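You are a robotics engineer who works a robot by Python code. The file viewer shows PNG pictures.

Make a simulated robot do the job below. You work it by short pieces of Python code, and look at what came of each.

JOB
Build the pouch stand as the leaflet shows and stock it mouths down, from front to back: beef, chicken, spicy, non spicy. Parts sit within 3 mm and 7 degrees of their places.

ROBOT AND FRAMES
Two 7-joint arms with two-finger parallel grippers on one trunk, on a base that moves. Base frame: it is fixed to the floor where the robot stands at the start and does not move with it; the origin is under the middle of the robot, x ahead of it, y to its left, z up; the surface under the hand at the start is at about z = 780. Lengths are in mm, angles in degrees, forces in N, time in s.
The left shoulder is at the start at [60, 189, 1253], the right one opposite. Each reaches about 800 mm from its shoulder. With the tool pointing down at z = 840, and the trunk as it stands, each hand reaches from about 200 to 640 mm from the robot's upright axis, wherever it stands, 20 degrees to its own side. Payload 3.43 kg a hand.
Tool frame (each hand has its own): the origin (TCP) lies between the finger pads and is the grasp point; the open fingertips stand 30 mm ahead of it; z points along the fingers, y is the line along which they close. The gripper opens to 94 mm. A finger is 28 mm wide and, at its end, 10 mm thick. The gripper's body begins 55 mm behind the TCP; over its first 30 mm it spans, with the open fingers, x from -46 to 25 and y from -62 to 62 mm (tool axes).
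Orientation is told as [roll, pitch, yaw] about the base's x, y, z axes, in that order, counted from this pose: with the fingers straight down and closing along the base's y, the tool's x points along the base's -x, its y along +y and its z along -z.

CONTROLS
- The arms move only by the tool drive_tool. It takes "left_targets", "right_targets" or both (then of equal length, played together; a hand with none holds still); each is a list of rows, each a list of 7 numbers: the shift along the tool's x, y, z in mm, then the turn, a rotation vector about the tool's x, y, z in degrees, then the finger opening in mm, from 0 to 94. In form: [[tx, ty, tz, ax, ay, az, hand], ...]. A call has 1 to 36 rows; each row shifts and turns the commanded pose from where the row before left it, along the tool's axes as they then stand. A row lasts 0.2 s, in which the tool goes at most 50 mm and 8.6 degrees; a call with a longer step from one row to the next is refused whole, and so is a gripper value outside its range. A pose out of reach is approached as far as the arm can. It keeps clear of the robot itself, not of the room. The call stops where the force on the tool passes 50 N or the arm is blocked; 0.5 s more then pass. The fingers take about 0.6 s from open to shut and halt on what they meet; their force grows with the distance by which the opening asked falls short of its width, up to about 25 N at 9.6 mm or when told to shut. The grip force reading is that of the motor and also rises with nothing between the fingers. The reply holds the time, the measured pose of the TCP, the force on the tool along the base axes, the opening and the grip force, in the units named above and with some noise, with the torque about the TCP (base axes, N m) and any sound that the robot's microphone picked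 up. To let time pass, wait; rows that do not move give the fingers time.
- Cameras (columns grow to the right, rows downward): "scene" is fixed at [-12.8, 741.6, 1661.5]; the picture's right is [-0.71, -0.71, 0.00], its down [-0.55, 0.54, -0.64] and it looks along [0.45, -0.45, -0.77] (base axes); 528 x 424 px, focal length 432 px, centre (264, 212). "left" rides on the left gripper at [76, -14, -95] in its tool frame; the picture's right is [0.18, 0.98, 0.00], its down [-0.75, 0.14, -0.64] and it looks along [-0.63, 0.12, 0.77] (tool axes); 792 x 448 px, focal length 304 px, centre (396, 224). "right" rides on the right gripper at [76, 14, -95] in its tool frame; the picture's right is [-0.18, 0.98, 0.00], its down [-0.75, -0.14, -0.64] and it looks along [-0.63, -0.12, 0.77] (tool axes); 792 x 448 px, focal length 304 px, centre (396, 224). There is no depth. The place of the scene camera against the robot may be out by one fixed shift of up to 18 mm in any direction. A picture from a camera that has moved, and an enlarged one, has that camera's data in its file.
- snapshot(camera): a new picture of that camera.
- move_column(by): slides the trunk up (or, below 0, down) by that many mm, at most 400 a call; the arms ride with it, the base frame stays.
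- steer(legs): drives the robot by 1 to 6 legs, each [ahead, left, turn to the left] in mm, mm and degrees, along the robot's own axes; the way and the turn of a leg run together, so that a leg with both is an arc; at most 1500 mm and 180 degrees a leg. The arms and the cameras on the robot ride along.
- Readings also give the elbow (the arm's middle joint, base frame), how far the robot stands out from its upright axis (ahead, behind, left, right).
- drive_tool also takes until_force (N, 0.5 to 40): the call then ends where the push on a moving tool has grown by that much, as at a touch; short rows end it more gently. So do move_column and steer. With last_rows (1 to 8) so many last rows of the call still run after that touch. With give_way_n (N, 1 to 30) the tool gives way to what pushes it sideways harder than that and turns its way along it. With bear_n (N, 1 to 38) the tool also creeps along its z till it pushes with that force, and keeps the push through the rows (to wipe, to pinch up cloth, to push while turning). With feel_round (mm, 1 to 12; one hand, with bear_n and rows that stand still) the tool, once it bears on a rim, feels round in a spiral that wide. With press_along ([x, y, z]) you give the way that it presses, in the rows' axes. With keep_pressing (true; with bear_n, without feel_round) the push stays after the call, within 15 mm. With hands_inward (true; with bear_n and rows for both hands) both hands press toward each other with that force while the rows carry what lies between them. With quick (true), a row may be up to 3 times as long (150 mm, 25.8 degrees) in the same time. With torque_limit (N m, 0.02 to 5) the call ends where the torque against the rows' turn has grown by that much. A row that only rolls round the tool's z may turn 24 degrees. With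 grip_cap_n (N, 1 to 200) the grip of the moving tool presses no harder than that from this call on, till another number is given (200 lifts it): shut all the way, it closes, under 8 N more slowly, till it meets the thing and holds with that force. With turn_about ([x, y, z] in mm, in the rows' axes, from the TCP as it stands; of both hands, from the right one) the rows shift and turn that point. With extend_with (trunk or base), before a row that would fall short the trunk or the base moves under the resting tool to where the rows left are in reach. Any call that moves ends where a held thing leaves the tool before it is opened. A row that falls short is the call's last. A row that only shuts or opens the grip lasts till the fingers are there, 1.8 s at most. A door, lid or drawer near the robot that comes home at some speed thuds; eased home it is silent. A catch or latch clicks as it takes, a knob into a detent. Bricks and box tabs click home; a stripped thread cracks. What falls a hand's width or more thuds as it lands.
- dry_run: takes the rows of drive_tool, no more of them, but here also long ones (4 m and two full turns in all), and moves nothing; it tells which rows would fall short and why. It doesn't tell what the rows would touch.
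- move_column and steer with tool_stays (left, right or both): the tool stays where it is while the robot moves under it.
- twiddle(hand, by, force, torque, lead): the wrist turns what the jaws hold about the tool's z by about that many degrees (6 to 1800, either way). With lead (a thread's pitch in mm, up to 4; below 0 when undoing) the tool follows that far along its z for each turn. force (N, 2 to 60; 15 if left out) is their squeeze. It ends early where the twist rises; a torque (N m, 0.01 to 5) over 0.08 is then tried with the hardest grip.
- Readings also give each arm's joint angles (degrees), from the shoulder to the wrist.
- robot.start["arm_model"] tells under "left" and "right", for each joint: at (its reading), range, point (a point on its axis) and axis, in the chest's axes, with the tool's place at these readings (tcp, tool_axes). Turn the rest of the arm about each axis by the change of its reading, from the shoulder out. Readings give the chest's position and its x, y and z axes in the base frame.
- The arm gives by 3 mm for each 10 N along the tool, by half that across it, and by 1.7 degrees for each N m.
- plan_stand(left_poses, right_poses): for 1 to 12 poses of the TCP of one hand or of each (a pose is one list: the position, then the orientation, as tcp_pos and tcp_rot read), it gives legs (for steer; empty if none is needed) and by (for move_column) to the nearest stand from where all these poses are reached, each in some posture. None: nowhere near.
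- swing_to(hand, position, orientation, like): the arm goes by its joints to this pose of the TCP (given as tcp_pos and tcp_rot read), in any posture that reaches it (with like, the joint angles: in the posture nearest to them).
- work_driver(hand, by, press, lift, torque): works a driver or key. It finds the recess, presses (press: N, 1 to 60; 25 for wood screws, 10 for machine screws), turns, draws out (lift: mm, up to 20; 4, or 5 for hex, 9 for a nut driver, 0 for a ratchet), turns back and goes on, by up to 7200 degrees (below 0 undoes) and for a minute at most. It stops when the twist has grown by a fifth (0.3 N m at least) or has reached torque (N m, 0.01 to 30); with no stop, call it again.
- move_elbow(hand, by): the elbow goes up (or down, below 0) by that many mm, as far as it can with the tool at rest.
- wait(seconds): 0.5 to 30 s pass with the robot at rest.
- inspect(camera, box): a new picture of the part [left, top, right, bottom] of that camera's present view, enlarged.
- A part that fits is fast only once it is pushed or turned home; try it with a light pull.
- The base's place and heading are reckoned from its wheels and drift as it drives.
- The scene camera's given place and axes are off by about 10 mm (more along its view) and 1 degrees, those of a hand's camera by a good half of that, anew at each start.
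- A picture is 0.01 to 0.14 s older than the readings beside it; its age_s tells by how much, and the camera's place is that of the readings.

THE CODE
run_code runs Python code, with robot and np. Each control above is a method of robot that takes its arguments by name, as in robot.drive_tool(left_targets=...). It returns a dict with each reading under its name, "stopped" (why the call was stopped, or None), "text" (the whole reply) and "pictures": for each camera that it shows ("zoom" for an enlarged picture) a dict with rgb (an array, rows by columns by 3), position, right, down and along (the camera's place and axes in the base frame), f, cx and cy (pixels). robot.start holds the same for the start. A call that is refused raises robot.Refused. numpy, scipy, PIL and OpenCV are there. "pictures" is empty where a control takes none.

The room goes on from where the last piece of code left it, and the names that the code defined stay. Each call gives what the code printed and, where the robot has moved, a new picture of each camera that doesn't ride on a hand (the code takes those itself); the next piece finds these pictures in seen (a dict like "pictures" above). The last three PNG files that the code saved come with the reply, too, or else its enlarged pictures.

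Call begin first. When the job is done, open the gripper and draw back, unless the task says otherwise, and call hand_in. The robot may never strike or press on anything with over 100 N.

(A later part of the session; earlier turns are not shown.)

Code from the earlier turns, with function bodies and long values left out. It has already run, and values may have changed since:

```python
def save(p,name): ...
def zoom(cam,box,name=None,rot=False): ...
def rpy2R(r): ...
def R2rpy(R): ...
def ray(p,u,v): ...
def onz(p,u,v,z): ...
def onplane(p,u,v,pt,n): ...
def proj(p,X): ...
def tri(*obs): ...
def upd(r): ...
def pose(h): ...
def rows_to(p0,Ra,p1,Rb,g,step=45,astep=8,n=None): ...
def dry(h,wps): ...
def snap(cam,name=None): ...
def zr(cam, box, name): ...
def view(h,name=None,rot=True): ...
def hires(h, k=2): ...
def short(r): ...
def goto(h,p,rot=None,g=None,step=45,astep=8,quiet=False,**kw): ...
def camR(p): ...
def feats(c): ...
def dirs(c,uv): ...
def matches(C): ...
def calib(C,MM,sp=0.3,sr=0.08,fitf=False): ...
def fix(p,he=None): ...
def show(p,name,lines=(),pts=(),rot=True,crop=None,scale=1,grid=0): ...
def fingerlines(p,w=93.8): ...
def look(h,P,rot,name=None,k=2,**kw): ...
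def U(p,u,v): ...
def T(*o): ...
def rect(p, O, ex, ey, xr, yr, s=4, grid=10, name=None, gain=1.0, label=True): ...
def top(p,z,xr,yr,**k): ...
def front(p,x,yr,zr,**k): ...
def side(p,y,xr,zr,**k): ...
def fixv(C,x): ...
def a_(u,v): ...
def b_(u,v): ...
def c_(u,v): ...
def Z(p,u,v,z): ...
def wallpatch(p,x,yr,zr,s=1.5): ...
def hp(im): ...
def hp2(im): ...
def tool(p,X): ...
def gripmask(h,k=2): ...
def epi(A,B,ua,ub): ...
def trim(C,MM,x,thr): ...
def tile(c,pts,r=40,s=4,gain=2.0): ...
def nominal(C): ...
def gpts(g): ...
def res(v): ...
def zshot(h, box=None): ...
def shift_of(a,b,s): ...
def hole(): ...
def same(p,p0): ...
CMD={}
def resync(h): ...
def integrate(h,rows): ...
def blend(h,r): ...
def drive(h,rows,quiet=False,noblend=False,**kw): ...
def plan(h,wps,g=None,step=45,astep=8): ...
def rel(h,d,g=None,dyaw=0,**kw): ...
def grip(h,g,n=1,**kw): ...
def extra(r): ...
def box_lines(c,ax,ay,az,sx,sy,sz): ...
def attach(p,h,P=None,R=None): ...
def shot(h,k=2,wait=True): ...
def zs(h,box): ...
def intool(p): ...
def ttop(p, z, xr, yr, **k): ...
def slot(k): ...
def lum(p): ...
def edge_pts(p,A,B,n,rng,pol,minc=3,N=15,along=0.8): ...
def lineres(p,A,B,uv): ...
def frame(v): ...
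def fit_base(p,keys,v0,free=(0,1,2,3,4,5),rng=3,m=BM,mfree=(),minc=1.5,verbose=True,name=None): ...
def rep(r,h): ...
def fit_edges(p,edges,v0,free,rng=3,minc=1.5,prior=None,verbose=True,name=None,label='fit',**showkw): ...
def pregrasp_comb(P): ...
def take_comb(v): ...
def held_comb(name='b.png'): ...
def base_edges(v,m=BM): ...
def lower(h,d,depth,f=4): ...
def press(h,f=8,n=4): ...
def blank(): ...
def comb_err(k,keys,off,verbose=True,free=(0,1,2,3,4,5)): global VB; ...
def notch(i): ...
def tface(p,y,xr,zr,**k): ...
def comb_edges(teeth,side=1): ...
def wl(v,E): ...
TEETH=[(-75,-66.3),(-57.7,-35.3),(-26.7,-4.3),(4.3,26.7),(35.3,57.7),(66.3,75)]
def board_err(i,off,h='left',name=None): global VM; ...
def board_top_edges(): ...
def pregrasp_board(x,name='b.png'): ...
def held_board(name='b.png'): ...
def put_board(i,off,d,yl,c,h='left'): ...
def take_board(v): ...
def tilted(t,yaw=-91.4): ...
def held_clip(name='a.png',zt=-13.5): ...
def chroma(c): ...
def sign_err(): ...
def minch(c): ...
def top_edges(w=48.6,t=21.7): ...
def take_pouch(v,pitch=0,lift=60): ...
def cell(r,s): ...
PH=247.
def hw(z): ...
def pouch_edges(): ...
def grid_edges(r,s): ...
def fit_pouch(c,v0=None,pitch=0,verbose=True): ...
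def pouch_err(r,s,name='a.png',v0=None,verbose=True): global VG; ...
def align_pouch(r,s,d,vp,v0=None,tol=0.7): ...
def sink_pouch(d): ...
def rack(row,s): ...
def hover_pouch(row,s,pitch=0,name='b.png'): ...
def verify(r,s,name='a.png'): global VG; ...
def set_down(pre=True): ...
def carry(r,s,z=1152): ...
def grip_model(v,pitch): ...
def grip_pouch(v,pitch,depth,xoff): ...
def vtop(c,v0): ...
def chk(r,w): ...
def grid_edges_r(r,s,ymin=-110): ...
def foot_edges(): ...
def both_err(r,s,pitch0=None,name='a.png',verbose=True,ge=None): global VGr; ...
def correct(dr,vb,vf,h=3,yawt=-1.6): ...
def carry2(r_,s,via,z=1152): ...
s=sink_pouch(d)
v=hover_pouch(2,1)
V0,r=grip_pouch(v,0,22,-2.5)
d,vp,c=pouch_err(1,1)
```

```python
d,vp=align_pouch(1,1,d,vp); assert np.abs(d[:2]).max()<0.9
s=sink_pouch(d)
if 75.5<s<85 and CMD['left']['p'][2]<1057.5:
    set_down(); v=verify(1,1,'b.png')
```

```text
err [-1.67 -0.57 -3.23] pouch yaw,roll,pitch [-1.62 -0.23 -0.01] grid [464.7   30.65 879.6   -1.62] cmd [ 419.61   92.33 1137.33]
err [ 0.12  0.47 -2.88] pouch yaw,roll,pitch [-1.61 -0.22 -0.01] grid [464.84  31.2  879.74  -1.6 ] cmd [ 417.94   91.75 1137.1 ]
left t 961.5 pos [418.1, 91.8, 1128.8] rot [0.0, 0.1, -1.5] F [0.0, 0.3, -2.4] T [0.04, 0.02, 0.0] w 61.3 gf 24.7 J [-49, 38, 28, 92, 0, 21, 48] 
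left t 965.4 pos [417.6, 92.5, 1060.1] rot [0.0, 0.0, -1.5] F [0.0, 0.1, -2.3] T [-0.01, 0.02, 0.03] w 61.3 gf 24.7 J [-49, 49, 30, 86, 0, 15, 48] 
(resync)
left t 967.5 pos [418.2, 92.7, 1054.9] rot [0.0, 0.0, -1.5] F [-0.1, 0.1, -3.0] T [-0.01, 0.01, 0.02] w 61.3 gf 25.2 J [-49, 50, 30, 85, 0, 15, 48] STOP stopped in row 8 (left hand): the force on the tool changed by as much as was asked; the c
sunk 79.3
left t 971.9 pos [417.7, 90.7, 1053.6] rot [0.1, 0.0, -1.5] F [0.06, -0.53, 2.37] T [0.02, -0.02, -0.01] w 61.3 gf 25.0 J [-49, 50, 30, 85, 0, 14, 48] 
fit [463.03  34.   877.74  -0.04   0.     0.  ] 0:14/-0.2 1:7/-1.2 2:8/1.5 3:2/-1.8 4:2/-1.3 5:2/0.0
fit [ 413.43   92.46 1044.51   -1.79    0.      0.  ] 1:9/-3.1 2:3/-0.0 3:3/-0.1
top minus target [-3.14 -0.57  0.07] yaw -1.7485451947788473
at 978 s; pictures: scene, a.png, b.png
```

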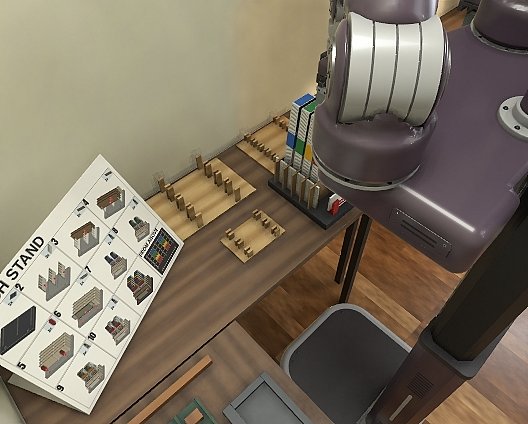

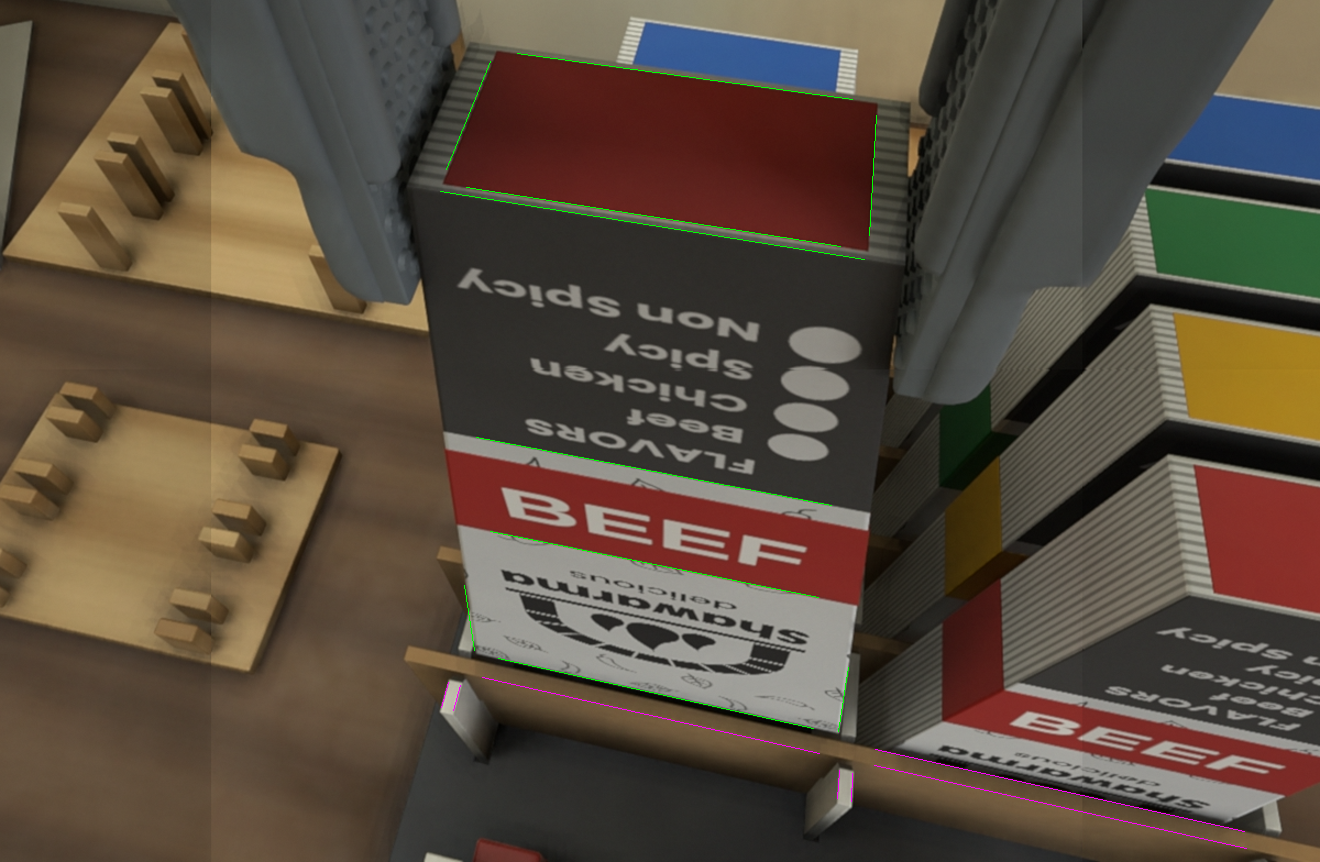

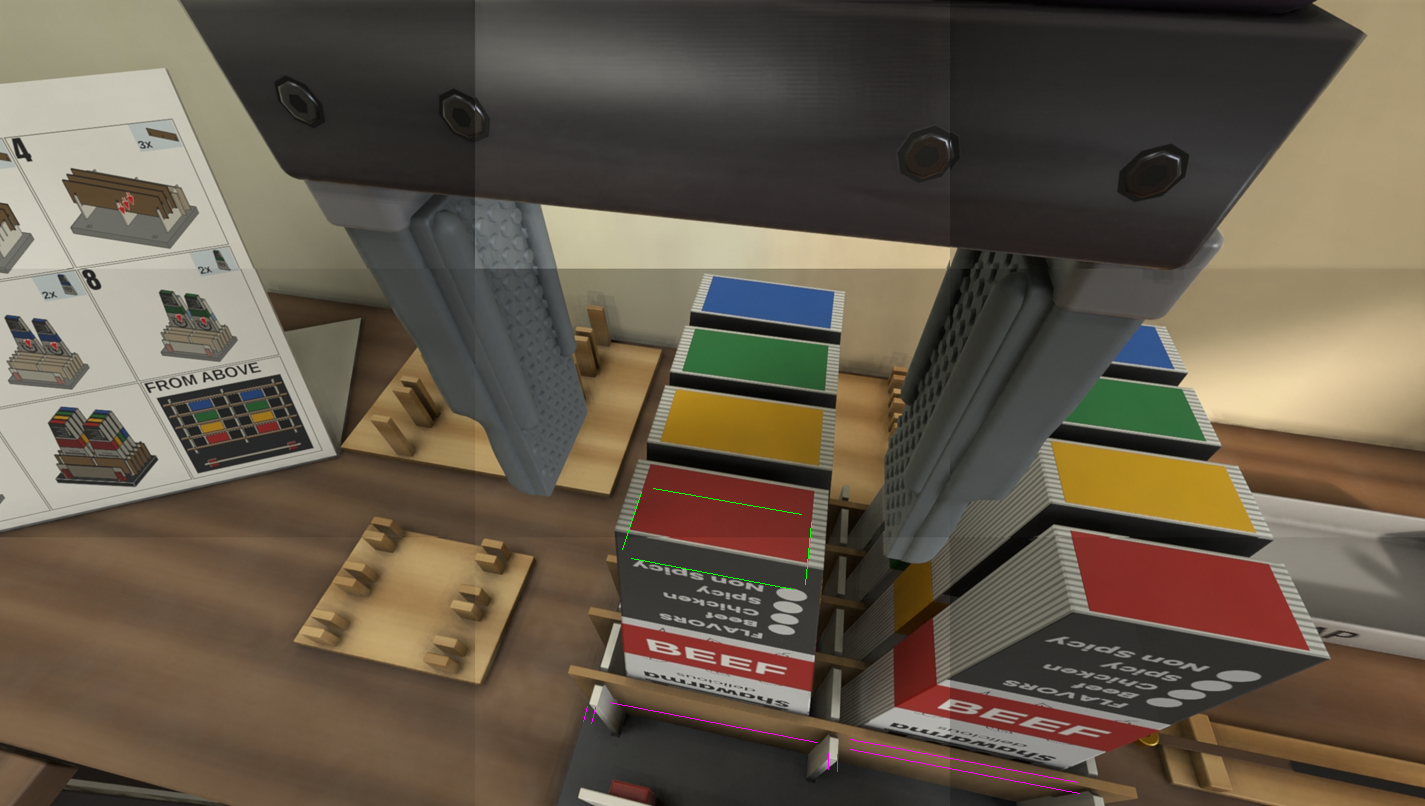

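```python
goto('left',[400,31,1150],[0,0,-1.5],g=94,step=15)
upd(robot.wait(seconds=1))
c=shot('left',k=3)
def front_edges():
    E=[]
    for y0,y1 in((8,110),(-110,-8)):
        E+=[((-64,y0,0),(-64,y1,0),(1,0,0),1)]
    a,b=TEETH[0]
    for k in(-1,0,1):
        E+=[((a+1,k*118+2,0),(b-1,k*118+2,0),(0,1,0),-1),((a+1,k*118-2,0),(b-1,k*118-2,0),(0,1,0),1)]
    return E
VG=np.array([467,31,879,-1.6,0,0])
o,R=frame(VG); L=[]
for r_ in (1,2,3,4):
    for s_ in (1,-1):
        tgt=o+R@[-46.5+31*(r_-1),59*s_,PH-80.3]; L+=wl(np.r_[tgt,VG[3],0,0],top_edges())
show(c,'a.png',L+[(l,(255,0,255)) for l in wl(VG,front_edges())],crop=[500,350,2100,1344],scale=0.9)
```

```text
left t 979.4 pos [399.0, 29.9, 1152.2] rot [0.0, 0.7, -1.5] F [-0.9, -0.3, -0.8] T [0.04, 0.02, 0.01] w 93.6 gf 0.1 J [-56, 41, 24, 86, 1, 30, 54]
at 981 s; pictures: scene, a.png
```

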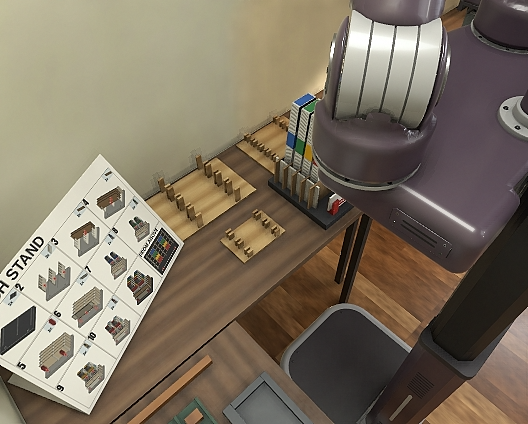

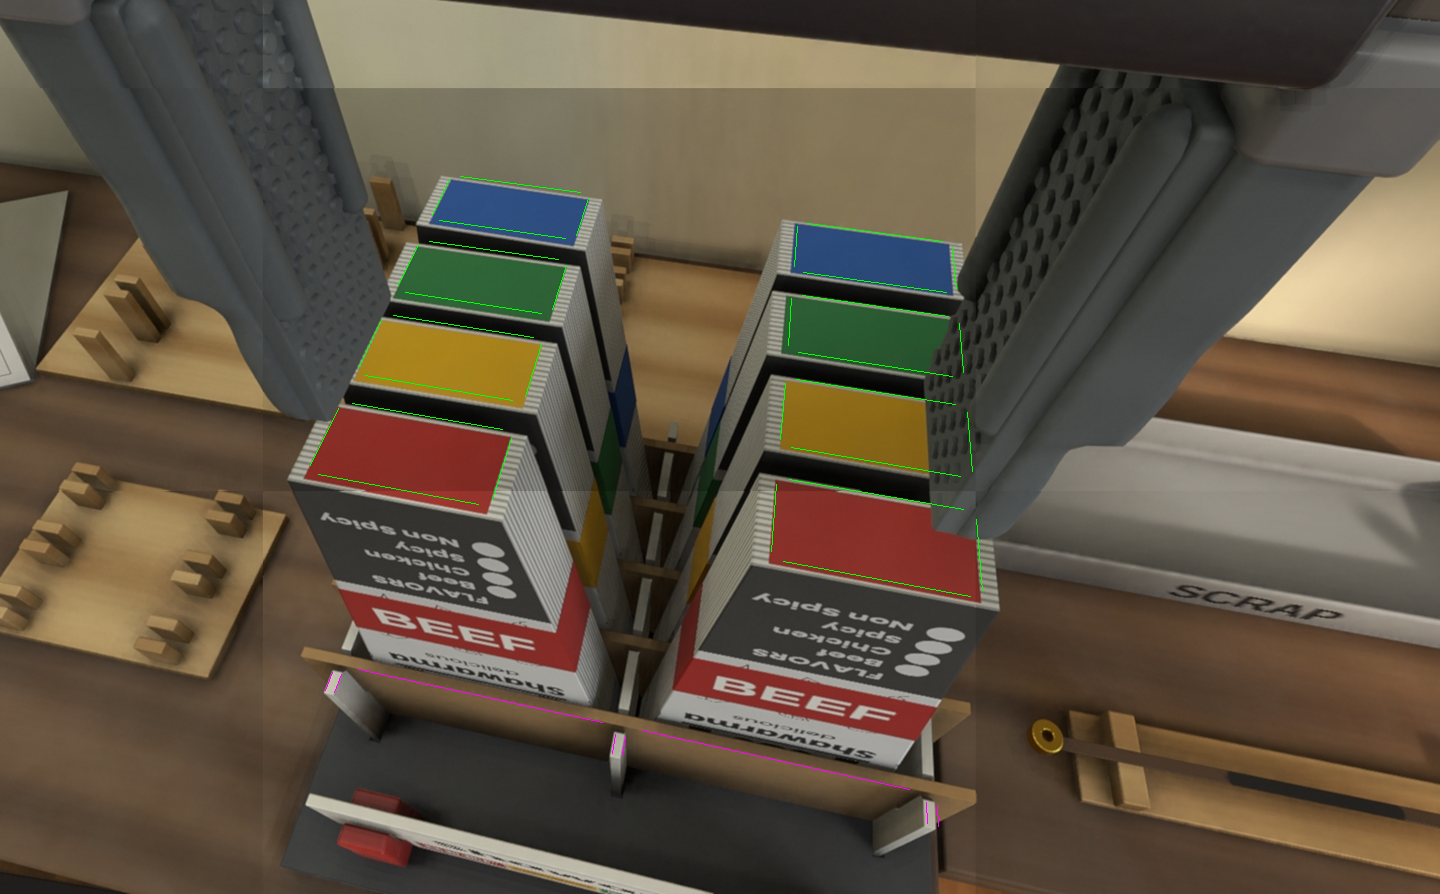

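```python
def grid_all():
    E=front_edges()
    for i in range(5):
        x=-62+31*i
        for y0,y1 in((3,9),(-9,-3),(122,133),(-133,-122)):
            E+=[((x-2,y0,0),(x-2,y1,0),(1,0,0),1),((x+2,y0,0),(x+2,y1,0),(1,0,0),-1)]
    for i in range(1,5):
        a,b=TEETH[i]
        E+=[((a+1,2,0),(b-1,2,0),(0,1,0),-1),((a+1,-2,0),(b-1,-2,0),(0,1,0),1)]
    return E
def alltops(c,name,crop):
    E=grid_all()[:8]+[e for e in grid_all()[8:] if abs(e[0][1])<20]
    G=fit_edges(c,E,[466.3,31,879.4,-1.6],(0,1,3),rng=2.5,verbose=False); print('grid',G[:4])
    o,R=frame(G); L=[]
    for r_ in (1,2,3,4):
        out=[]
        for s_ in (1,-1):
            tgt=o+R@[-46.5+31*(r_-1),59*s_,PH-80.3]
            v=fit_edges(minch(c),top_edges(),[*tgt,G[3]],(0,1,3),rng=2.5,verbose=False); L+=wl(v,top_edges())
            e=R.T@(v[:3]-tgt); out.append('dx %.1f dy %.1f yaw %.1f'%(e[0],e[1],v[3]-G[3]))
        print('row',r_,' | '.join(out))
    show(c,name,L+[(l,(255,0,255)) for l in wl(G,E)],crop=crop,scale=1.0)
goto('left',[450,31,1215],[0,0,-1.5],step=15); upd(robot.wait(seconds=1))
c=shot('left',k=3); alltops(c,'a.png',[650,600,1850,1344])
```

```text
left t 982.5 pos [450.3, 29.6, 1215.0] rot [0.0, 0.0, -1.5] F [0.0, -0.8, 1.0] T [-0.03, -0.04, 0.0] w 93.6 gf 0.1 J [-51, 38, 19, 82, 0, 41, 50] 
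grid [465.6  32.1 879.4  -1.5]
row 1 dx -0.4 dy -0.3 yaw -0.1 | dx 0.4 dy -0.0 yaw -0.1
row 2 dx -0.8 dy -1.0 yaw 0.3 | dx 0.1 dy -0.7 yaw -0.3
row 3 dx -1.7 dy -0.9 yaw 0.1 | dx -0.3 dy 1.1 yaw -0.1
row 4 dx -0.9 dy -1.1 yaw -1.0 | dx -0.0 dy 0.4 yaw -0.2
at 984 s; pictures: scene, a.png
```

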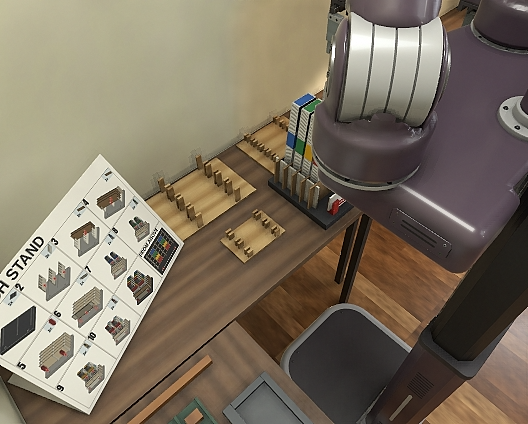

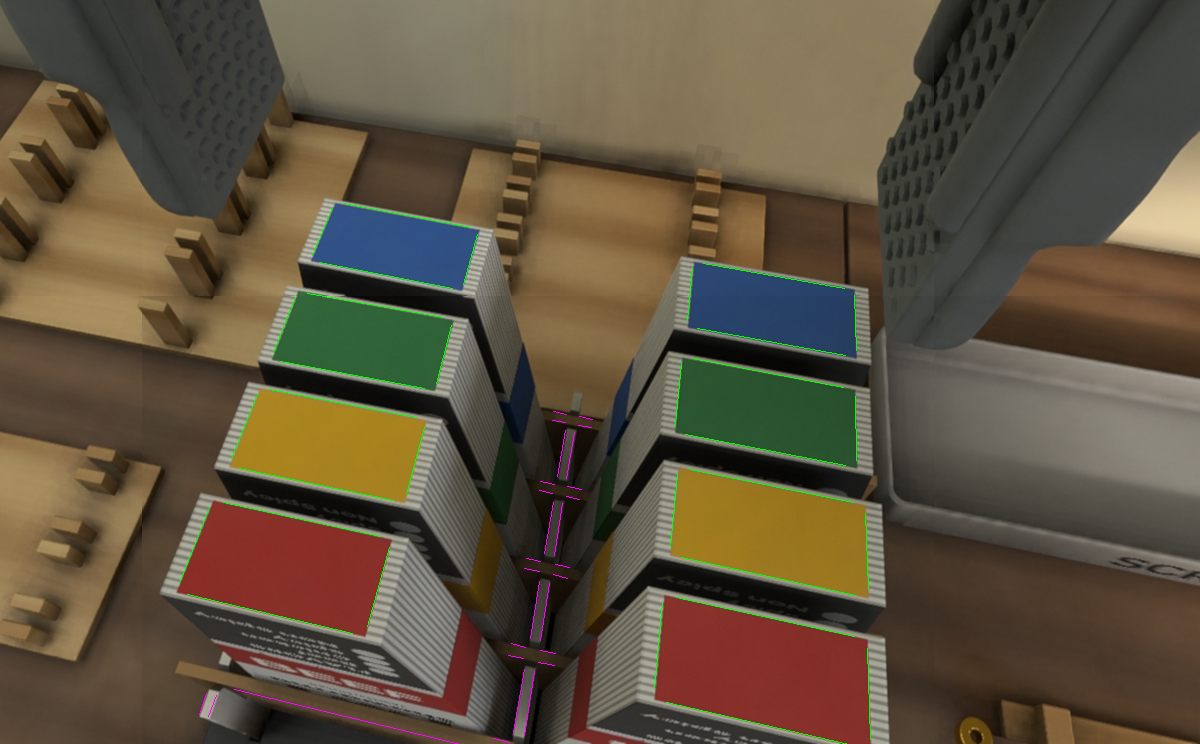

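```python
grip('right',94,n=4,quiet=True)
goto('left',[380,200,1260],[0,0,-1.5],step=25)
r=upd(robot.steer(legs=[[-120,0,0]])); print(r['stopped']); upd(robot.wait(seconds=0.5)); resync('left'); resync('right')
r=upd(robot.wait(seconds=1)); rep(r,'left'); rep(r,'right')
c=shot('left',k=3); show(c,'a.png',[],scale=0.65)
cr=shot('right',k=3); show(cr,'b.png',[],scale=0.65)
zoom('scene',[220,70,420,260],'c.png')
```

```text
left t 987.7 pos [380.0, 199.3, 1260.4] rot [-0.1, -0.1, -1.5] F [1.3, 0.2, 0.1] T [0.01, -0.02, -0.01] w 93.6 gf 0.0 J [-41, 5, 28, 120, 0, 27, 39] 
None
left t 991.1 pos [261.0, 200.3, 1261.7] rot [0.0, 0.0, -1.5] F [0.23, -0.08, 0.18] T [0.02, 0.0, 0.02] w 93.6 gf 0.0 J [-41, 5, 28, 120, 0, 27, 40] 
right t 991.1 pos [179.5, -188.5, 1187.2] rot [0.1, -0.2, 0.0] F [-0.01, 0.05, 0.22] T [0.02, -0.04, -0.01] w 93.8 gf 0.1 J [55, 15, 32, 128, 1, 6, -57]
at 992 s; pictures: scene, a.png, b.png, c.png
```

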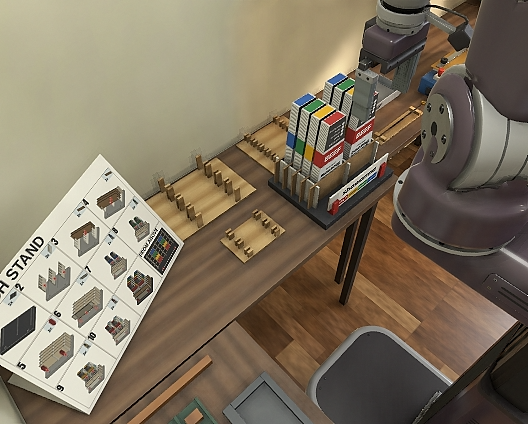

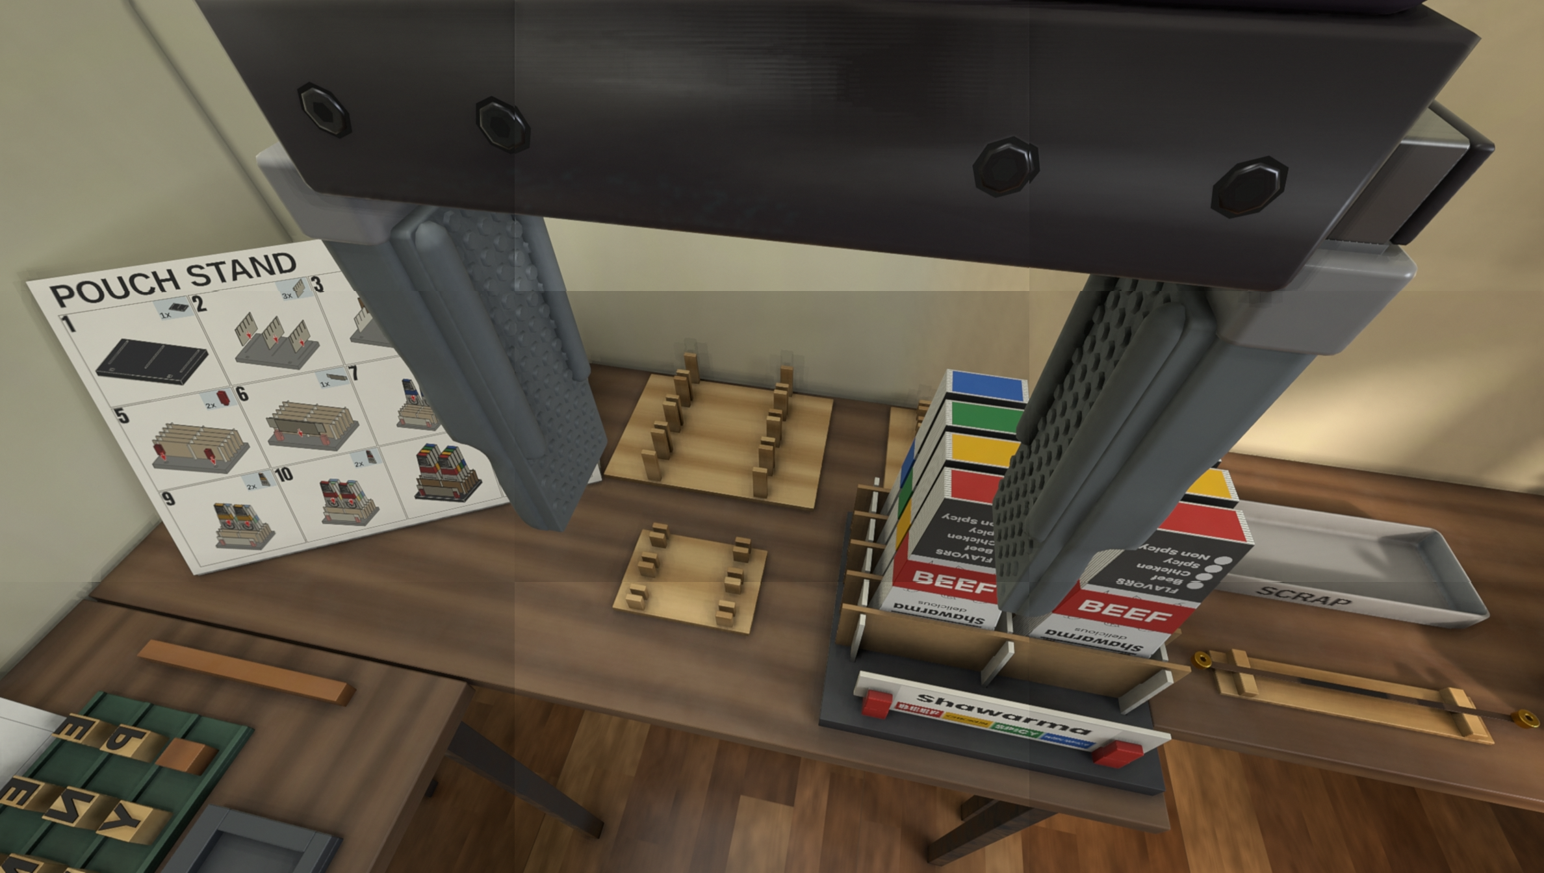

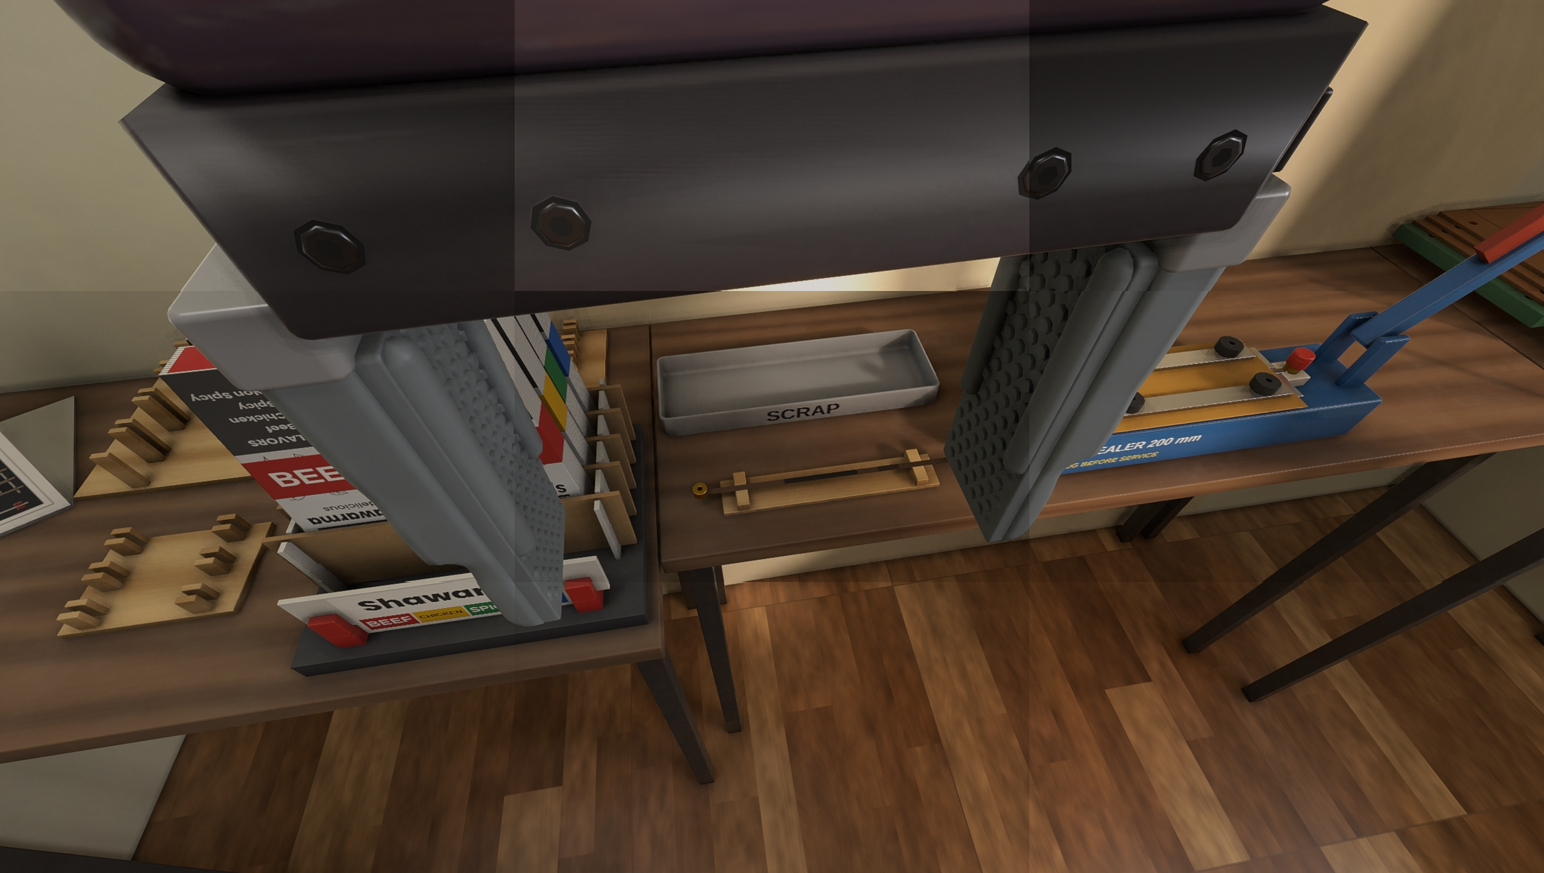

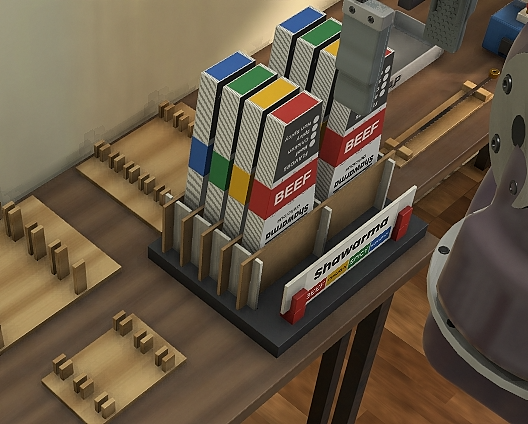

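Request:
hand_in()

```text
Handed in.
```

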